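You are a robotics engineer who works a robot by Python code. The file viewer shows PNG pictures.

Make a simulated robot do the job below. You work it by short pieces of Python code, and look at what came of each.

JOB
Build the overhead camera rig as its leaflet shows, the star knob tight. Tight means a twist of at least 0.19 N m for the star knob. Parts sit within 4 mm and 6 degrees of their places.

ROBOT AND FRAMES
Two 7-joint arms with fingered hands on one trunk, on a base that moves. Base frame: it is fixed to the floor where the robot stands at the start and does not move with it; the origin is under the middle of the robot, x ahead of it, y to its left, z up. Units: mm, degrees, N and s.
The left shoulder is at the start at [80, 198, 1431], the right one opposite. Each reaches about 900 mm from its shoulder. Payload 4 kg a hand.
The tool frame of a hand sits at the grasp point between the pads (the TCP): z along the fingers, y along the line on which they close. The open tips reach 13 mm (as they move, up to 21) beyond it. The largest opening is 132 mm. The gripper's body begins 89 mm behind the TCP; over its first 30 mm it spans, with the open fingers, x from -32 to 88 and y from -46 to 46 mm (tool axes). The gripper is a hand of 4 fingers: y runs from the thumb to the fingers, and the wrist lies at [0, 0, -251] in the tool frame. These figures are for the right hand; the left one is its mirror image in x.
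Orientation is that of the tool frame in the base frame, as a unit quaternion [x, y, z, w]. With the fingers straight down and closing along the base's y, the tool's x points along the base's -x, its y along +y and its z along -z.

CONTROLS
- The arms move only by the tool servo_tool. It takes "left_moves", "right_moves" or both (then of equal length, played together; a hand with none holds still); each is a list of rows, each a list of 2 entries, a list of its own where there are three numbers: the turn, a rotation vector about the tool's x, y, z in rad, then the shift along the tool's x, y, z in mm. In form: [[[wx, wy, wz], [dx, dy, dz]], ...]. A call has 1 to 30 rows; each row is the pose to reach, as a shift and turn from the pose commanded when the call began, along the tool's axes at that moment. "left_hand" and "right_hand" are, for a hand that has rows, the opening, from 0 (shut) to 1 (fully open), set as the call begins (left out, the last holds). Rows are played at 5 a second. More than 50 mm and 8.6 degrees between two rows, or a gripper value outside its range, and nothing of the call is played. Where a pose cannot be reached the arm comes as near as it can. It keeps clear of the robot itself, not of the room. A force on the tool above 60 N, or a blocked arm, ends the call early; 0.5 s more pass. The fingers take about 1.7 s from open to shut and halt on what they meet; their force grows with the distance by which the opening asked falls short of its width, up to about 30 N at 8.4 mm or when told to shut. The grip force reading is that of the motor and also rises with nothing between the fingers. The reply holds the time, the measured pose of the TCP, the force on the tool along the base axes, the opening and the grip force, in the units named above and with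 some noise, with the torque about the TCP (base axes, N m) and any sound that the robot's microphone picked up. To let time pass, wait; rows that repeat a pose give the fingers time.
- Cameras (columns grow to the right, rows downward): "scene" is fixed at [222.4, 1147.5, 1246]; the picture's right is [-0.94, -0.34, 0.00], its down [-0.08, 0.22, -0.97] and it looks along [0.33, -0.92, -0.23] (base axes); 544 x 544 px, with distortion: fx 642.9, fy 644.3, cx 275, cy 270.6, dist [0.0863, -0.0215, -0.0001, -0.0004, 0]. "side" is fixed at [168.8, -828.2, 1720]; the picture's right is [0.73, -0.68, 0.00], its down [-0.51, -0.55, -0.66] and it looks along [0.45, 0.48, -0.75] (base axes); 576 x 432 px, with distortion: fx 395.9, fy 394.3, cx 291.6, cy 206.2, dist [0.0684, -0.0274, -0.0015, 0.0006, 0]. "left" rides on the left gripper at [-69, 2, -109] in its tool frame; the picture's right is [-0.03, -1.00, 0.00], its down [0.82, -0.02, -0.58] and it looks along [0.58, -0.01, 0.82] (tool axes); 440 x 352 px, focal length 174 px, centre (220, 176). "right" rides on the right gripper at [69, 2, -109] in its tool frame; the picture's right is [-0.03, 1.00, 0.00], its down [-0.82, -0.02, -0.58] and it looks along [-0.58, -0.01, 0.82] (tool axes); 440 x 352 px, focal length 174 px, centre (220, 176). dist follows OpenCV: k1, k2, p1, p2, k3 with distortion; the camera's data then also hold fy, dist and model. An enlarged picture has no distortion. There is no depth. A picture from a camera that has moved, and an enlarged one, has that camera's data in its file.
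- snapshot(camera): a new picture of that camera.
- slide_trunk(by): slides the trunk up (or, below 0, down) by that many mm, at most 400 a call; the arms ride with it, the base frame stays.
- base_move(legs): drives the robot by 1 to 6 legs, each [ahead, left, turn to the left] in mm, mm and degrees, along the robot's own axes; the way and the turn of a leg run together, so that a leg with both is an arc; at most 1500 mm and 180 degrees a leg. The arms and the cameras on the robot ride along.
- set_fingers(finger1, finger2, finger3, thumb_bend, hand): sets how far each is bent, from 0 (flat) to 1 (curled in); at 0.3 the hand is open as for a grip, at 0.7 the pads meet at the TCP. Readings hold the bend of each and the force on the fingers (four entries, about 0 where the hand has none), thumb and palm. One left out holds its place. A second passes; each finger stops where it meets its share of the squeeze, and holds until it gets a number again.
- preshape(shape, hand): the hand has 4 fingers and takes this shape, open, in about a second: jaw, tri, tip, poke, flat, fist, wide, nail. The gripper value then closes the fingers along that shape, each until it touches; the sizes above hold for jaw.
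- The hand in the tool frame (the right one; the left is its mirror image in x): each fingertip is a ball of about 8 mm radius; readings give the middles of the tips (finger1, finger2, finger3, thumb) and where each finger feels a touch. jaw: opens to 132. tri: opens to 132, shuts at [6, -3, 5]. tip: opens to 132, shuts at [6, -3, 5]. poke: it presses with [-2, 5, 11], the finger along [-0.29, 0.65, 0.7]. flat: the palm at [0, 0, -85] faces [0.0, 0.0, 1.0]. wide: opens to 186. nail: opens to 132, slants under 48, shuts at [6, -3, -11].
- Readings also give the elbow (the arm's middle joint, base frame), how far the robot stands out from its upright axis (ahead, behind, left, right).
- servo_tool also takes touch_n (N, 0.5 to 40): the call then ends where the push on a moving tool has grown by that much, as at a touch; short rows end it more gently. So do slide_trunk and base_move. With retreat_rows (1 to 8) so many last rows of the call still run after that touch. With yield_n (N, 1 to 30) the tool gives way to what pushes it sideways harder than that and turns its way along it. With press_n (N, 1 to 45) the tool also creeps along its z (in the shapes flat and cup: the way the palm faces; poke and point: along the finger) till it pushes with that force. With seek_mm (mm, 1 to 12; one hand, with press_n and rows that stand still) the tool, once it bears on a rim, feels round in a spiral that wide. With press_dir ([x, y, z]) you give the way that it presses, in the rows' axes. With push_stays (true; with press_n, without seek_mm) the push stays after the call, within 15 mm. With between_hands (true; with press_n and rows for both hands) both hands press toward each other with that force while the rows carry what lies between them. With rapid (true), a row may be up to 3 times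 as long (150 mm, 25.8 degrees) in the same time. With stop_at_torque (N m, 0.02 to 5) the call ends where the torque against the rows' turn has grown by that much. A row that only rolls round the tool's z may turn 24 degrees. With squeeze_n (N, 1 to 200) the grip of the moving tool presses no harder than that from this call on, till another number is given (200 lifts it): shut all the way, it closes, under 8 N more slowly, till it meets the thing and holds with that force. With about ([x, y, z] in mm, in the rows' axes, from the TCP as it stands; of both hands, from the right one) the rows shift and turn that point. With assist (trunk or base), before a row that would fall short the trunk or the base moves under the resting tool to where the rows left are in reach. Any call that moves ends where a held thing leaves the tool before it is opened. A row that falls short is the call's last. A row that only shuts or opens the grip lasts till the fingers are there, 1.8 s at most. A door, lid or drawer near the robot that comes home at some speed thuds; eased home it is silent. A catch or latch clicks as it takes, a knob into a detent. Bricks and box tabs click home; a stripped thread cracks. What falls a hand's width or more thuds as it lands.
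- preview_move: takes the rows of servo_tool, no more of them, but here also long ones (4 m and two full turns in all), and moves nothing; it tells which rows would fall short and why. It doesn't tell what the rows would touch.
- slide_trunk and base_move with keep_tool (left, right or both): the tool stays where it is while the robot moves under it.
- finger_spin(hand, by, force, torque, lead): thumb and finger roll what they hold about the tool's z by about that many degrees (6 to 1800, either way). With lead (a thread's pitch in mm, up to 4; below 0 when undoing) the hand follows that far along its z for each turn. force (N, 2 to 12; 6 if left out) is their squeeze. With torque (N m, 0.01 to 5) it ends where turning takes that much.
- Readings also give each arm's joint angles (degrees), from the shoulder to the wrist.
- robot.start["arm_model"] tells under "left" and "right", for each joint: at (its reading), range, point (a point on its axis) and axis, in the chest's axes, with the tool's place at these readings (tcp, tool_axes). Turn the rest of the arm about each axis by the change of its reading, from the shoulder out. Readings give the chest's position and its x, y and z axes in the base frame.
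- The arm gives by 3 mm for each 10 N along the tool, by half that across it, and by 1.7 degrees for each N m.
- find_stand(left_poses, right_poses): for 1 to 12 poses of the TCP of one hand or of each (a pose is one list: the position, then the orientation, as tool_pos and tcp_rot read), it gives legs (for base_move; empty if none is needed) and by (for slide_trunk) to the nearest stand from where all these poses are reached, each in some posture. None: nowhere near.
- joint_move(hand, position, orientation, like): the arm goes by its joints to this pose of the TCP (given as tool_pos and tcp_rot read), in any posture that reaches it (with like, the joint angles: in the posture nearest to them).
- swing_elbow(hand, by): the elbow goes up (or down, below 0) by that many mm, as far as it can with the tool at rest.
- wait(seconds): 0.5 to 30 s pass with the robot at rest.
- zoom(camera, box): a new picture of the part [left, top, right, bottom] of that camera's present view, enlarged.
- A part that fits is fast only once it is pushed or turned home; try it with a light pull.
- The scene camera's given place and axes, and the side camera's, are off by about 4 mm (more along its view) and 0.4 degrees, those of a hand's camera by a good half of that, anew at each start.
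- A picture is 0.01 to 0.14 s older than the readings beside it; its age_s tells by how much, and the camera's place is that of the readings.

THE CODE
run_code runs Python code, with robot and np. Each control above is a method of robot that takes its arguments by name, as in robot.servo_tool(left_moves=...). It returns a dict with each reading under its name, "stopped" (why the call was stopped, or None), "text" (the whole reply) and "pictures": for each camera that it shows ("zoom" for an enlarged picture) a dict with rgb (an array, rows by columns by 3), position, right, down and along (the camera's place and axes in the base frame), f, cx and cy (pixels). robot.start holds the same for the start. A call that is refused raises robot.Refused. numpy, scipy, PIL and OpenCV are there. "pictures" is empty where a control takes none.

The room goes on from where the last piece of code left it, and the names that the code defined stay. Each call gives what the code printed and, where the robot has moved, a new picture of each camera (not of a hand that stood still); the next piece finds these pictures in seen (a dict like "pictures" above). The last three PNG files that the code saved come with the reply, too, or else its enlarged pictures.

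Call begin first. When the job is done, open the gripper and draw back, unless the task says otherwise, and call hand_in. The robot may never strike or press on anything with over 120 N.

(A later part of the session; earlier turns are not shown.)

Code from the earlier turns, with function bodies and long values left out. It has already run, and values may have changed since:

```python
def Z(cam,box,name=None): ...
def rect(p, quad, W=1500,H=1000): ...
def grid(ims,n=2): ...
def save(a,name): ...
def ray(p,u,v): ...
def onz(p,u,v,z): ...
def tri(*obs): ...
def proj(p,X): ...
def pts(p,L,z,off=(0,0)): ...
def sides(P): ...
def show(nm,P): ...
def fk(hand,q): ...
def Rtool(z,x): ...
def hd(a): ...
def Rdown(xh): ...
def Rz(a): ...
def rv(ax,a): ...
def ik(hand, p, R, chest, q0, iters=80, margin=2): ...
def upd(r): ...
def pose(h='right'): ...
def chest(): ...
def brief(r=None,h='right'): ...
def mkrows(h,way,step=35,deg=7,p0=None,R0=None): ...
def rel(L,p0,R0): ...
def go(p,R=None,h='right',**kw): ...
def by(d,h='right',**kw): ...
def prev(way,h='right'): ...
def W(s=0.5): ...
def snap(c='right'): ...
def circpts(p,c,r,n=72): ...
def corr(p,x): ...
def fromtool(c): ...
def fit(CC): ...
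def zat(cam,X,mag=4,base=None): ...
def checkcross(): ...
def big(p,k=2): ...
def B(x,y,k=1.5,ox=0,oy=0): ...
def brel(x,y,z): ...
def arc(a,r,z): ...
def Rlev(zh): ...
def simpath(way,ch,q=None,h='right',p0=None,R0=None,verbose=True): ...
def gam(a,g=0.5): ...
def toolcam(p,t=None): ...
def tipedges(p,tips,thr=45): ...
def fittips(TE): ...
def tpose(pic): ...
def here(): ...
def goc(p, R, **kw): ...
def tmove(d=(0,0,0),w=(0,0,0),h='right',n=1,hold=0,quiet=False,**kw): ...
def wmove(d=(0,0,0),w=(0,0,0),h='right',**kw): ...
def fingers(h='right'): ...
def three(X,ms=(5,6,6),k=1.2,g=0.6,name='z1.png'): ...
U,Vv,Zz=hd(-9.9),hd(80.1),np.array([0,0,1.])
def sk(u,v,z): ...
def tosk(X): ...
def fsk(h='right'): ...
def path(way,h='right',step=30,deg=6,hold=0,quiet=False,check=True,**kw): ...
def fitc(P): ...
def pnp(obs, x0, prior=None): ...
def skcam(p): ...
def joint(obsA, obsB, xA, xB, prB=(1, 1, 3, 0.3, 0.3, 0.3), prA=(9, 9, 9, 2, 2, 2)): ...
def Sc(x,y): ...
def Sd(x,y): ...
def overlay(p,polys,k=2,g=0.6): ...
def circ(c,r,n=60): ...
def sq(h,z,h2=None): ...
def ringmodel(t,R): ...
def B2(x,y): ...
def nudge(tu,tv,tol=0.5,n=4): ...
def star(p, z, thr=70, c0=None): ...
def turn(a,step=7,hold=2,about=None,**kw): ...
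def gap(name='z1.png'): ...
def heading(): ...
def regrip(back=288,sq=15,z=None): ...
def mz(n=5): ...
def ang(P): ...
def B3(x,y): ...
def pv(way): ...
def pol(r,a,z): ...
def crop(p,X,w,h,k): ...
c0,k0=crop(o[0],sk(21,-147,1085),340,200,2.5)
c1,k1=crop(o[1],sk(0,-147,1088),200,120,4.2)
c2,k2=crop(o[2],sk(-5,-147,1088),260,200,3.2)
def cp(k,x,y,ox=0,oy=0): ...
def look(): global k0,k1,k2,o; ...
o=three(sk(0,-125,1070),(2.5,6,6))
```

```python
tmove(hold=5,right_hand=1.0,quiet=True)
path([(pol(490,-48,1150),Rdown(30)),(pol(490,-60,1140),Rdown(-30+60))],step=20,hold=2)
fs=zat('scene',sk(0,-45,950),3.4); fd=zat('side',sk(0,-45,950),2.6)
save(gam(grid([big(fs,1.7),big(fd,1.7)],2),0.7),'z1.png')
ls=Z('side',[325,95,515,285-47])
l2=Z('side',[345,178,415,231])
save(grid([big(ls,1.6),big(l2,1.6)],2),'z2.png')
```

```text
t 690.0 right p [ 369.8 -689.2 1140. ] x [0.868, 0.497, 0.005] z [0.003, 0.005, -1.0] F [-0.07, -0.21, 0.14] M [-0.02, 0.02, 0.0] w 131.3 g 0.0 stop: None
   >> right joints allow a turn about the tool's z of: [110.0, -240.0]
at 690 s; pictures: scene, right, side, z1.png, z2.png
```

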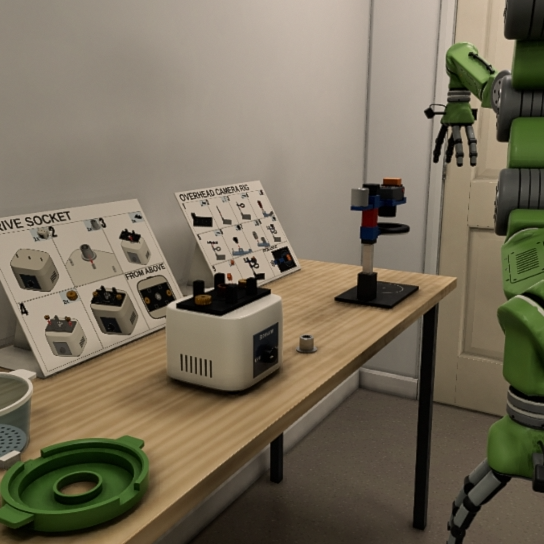

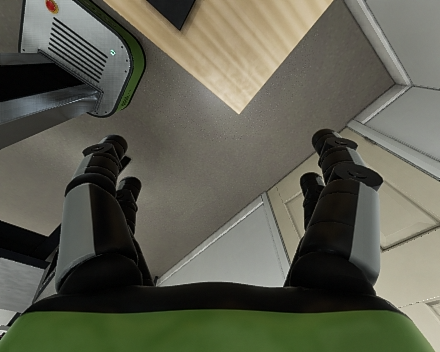

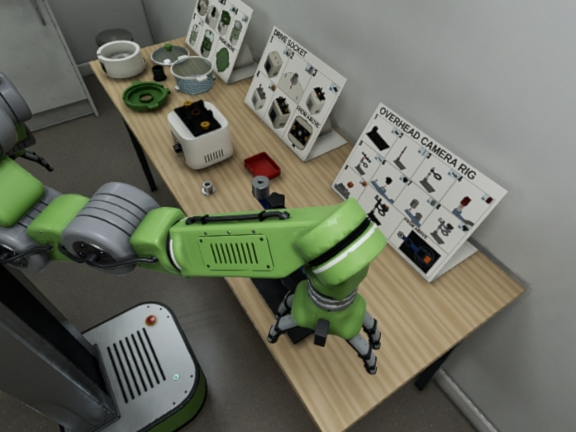

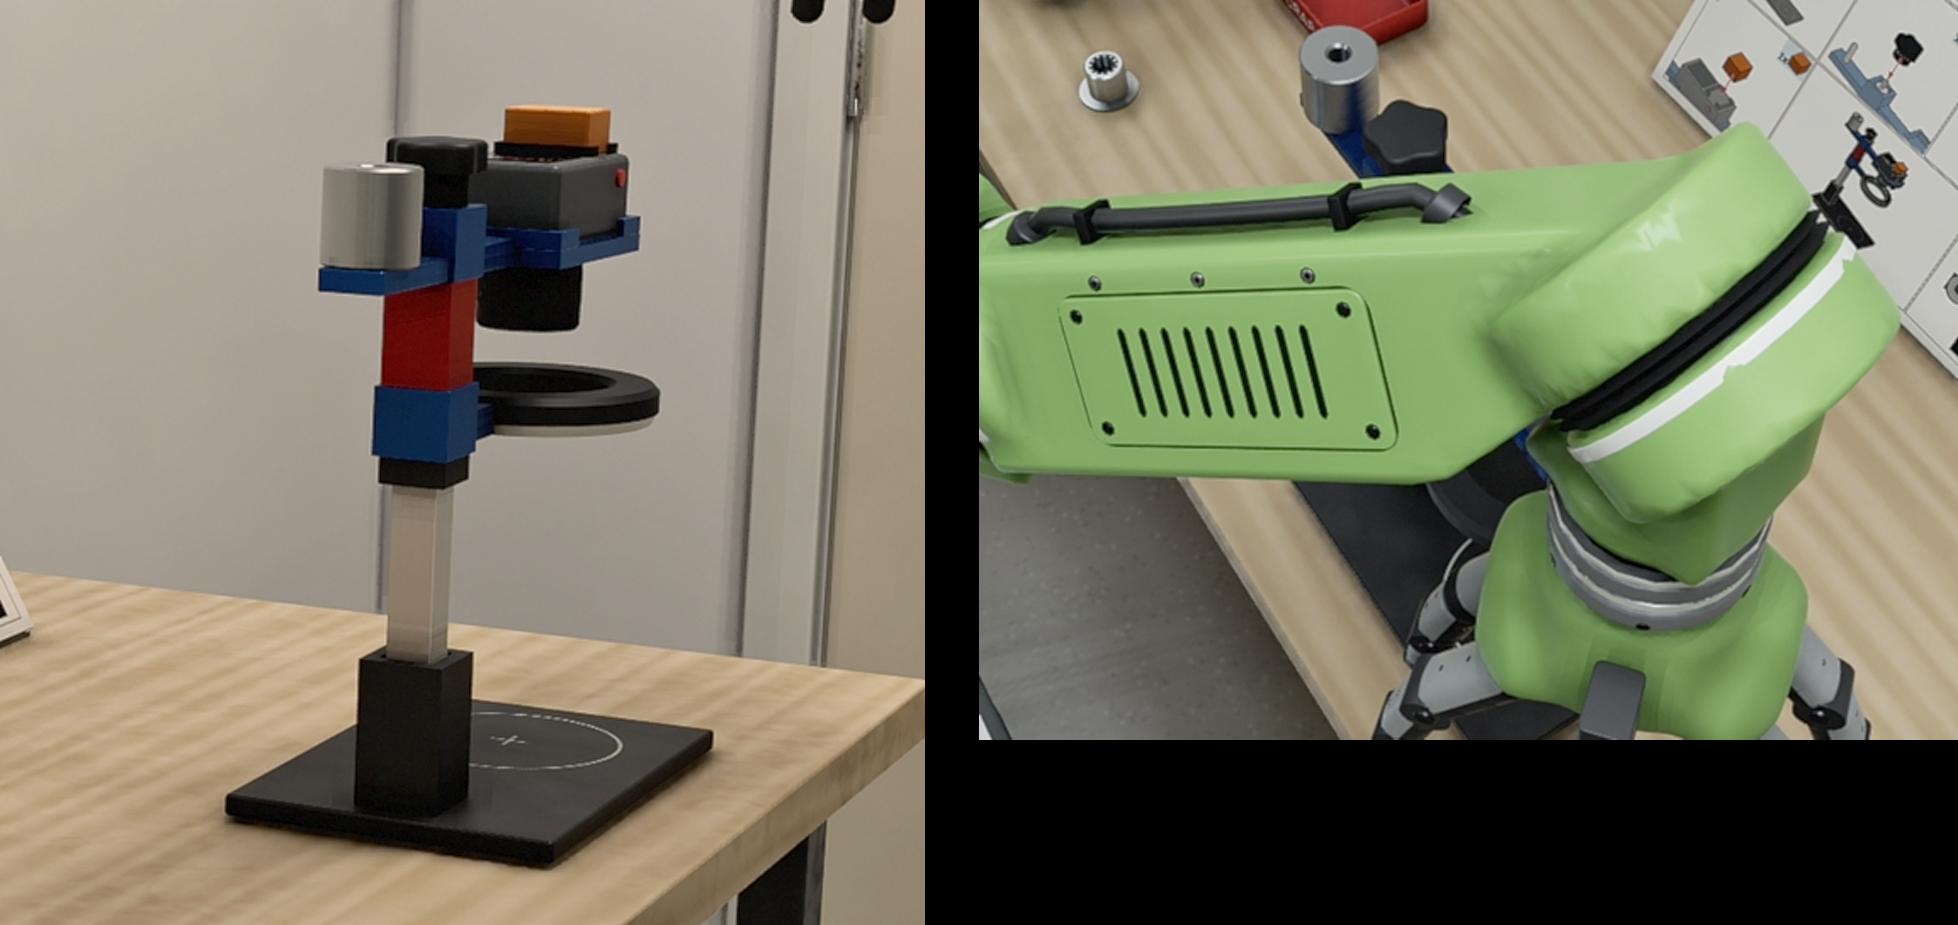

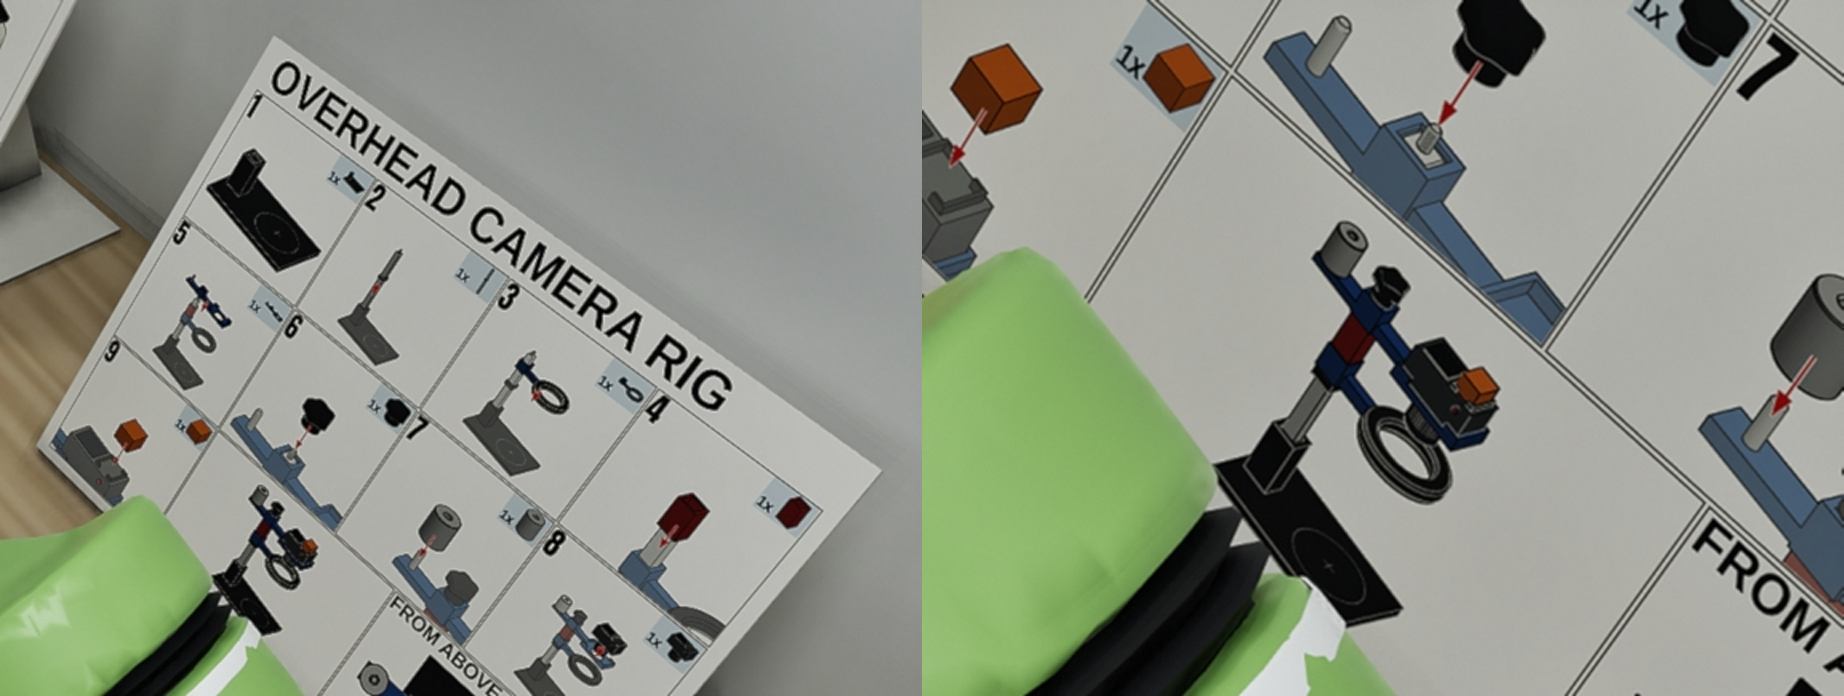

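```python
path([(pol(470,-72,1110),Rdown(10)),(pol(440,-85,1060),Rdown(0))],step=20,hold=2)
r=upd(robot.wait(seconds=5))
fd=zat('side',sk(0,-55,950),2.6); fs=zat('scene',sk(0,-45,950),3.4)
import cv2
def mark(p,k):
    im=np.ascontiguousarray(gam(big(p,k),0.7))
    def dot(X,c):
        u,v=proj(p,X); cv2.circle(im,(int(round((u+.5)*k-.5)),int(round((v+.5)*k-.5))),3,c,-1)
    for X in [sk(0,0,1096),sk(0,67,1090),sk(0,-146,1098.5),sk(0,-120,808)]: dot(X,(0,255,0))
    return im
save(grid([mark(fs,1.7),mark(fd,1.9)],2),'z1.png')
```

```text
t 693.9 right p [ 164.6 -706.1 1059.9] x [1.0, 0.004, -0.0] z [0.0, -0.002, -1.0] F [0.24, -0.3, -0.09] M [0.0, -0.01, 0.01] w 131.3 g 0.0 stop: None
   >> right joints allow a turn about the tool's z of: [110.0, -250.0]
at 699 s; pictures: scene, right, side
```

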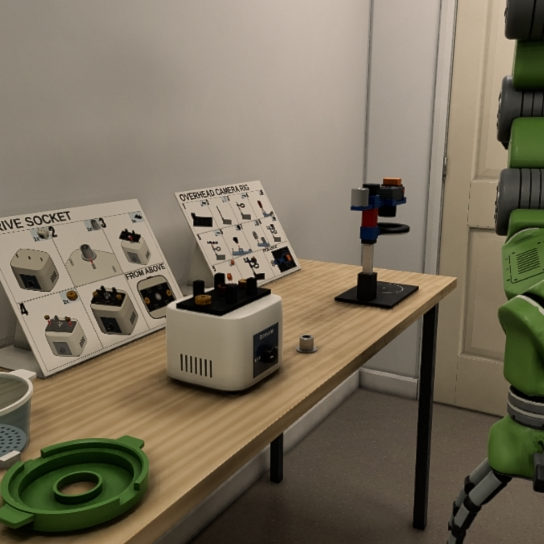

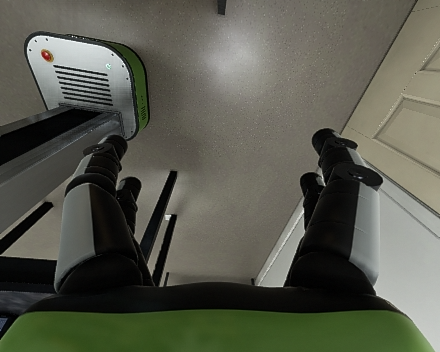

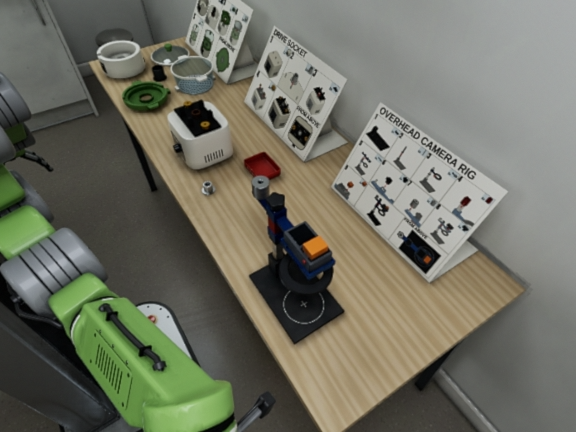

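```python
from PIL import Image
Image.fromarray(np.asarray(grid([mark(fs,1.7),mark(fd,1.9)],2)).astype(np.uint8)).save('final1.png')
st=robot.start['pictures']
A=grid([big(st['side'],1.5),big(snap('side'),1.5),big(st['scene'],1.3),big(snap('scene'),1.3)],2)
Image.fromarray(np.asarray(A).astype(np.uint8)).save('final2.png')
```

```text
at 699 s; pictures: final2.png
```

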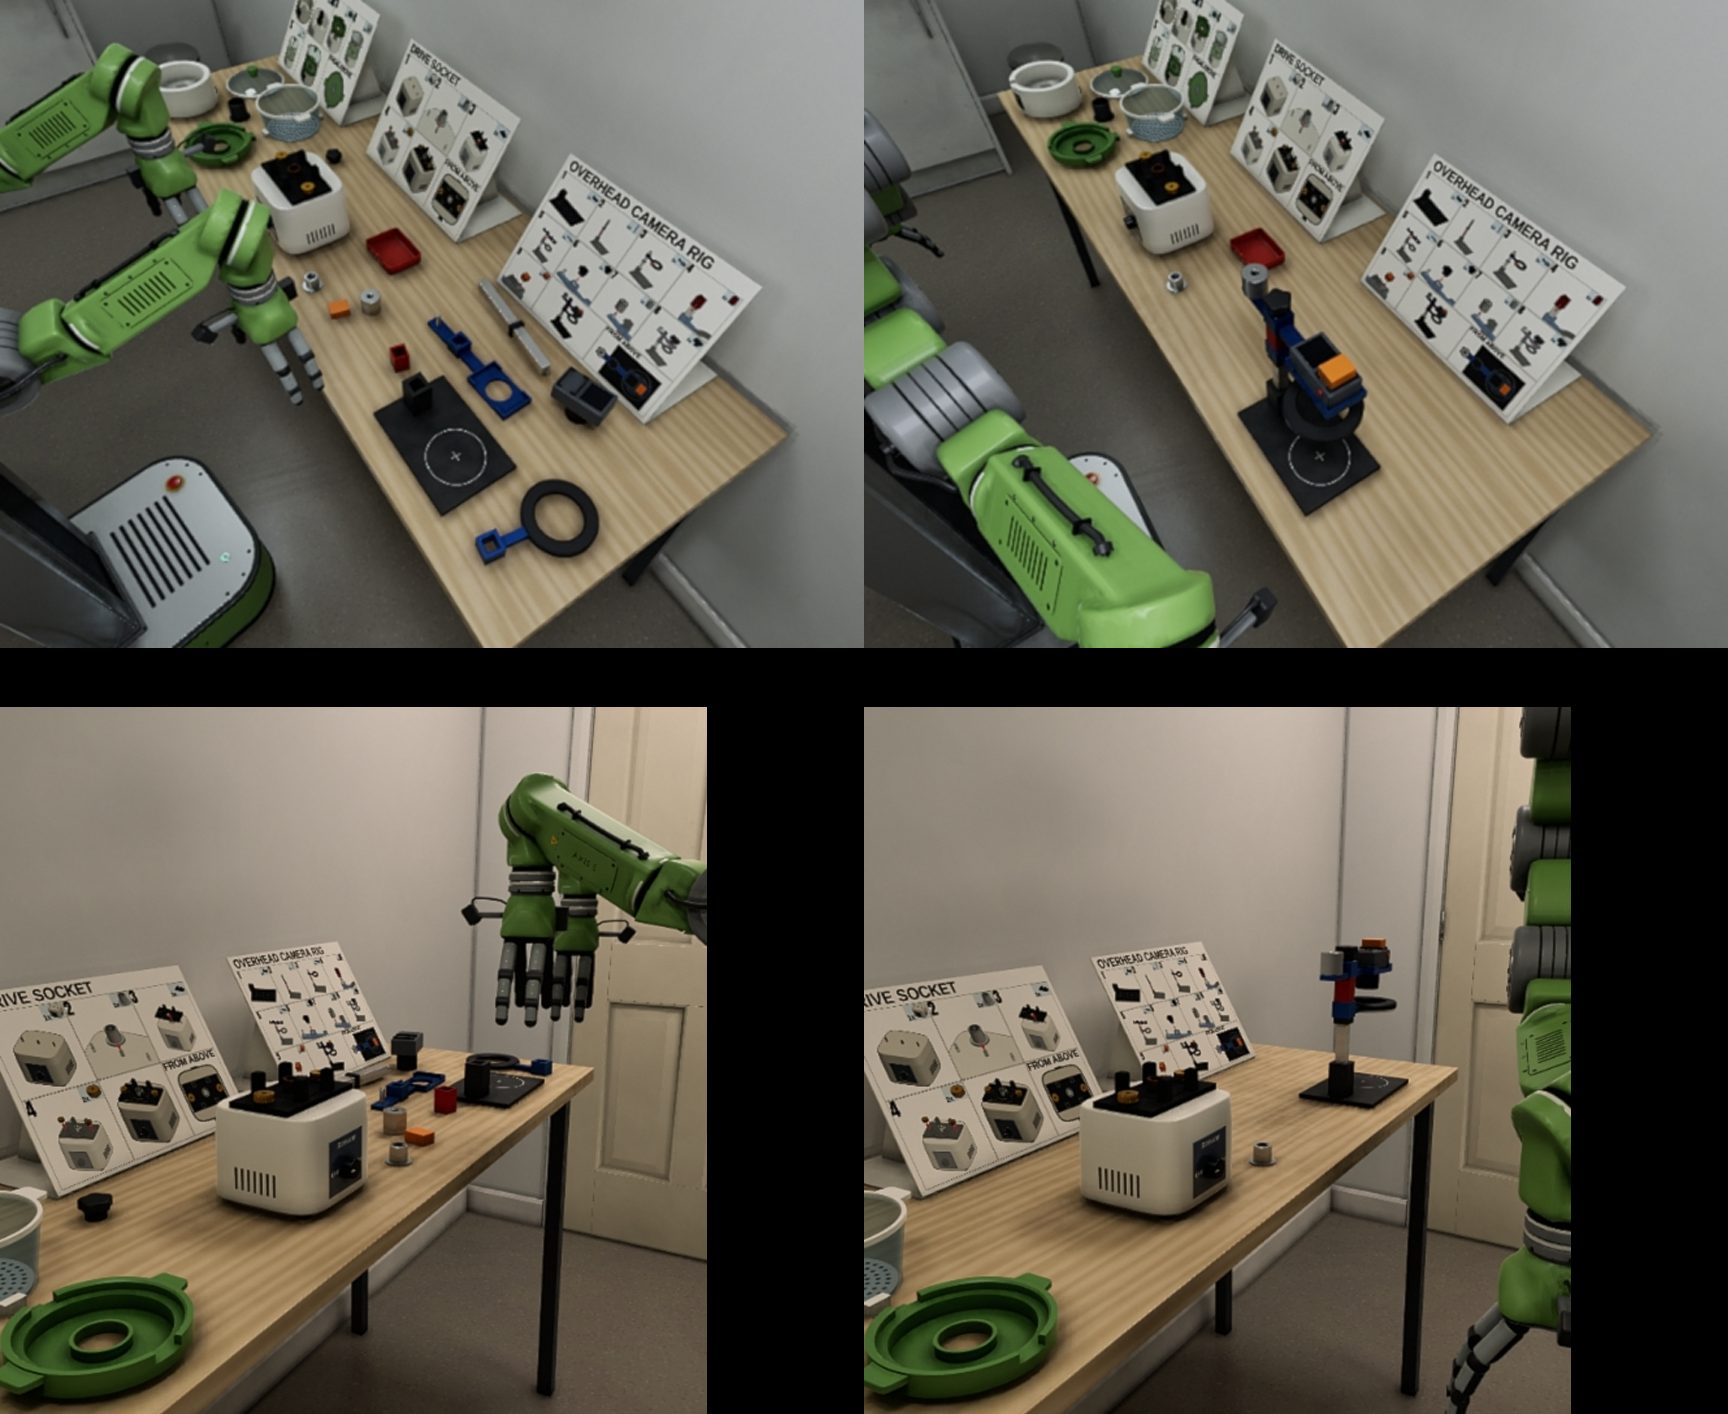

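```python
save(grid([mark(fs,1.5),mark(fd,1.5)],2),'final3.png')
```

```text
at 699 s; pictures: final3.png
```

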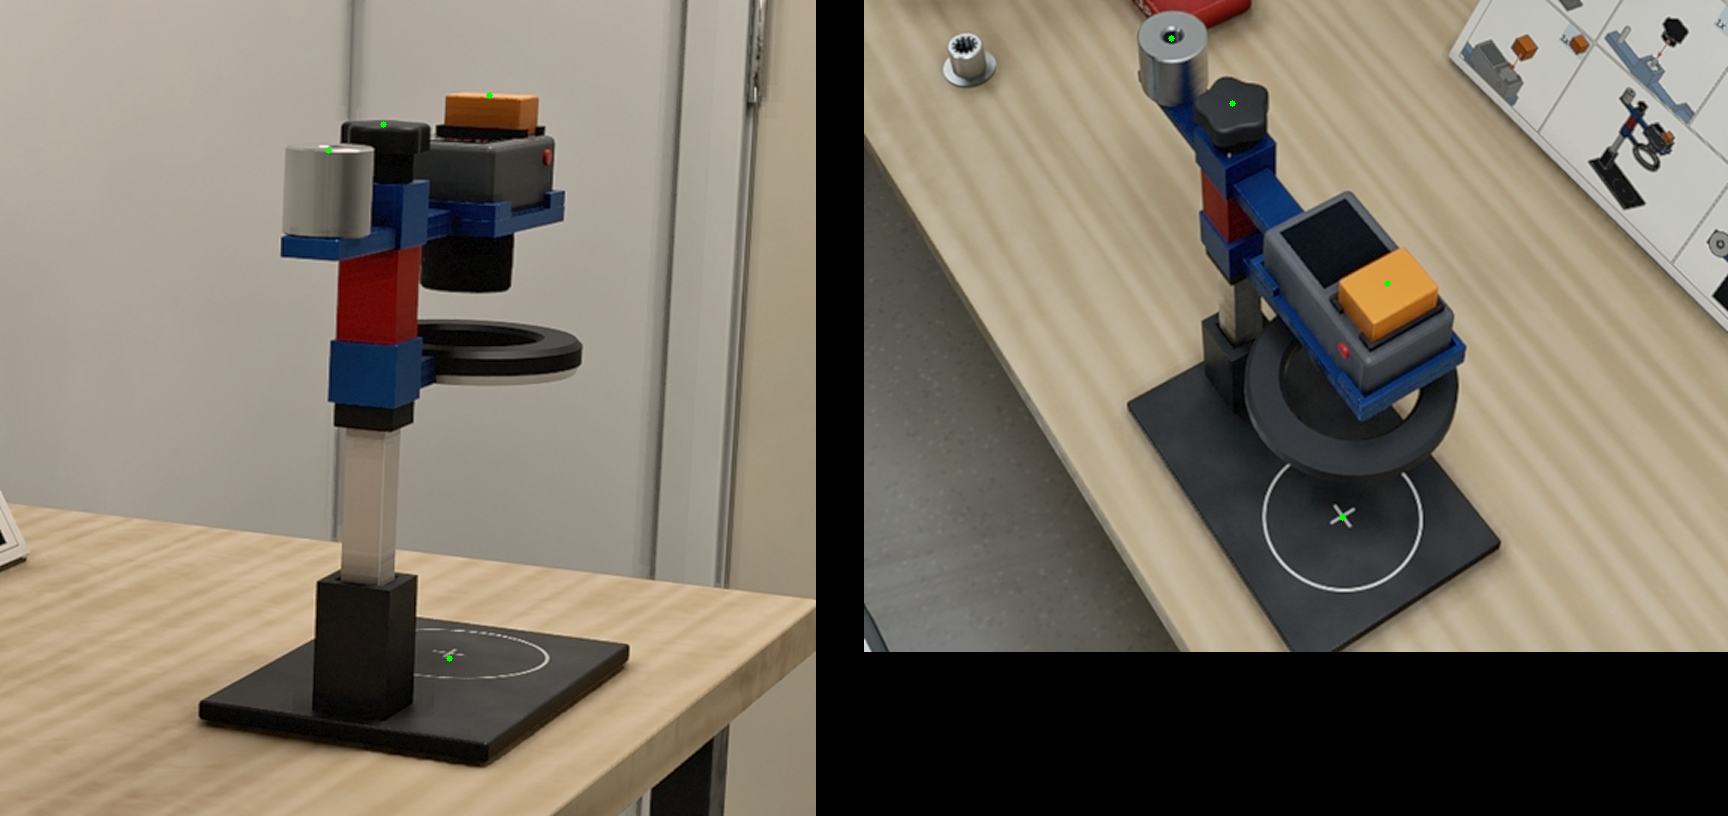

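Request:
hand_in()

```text
Handed in.
```

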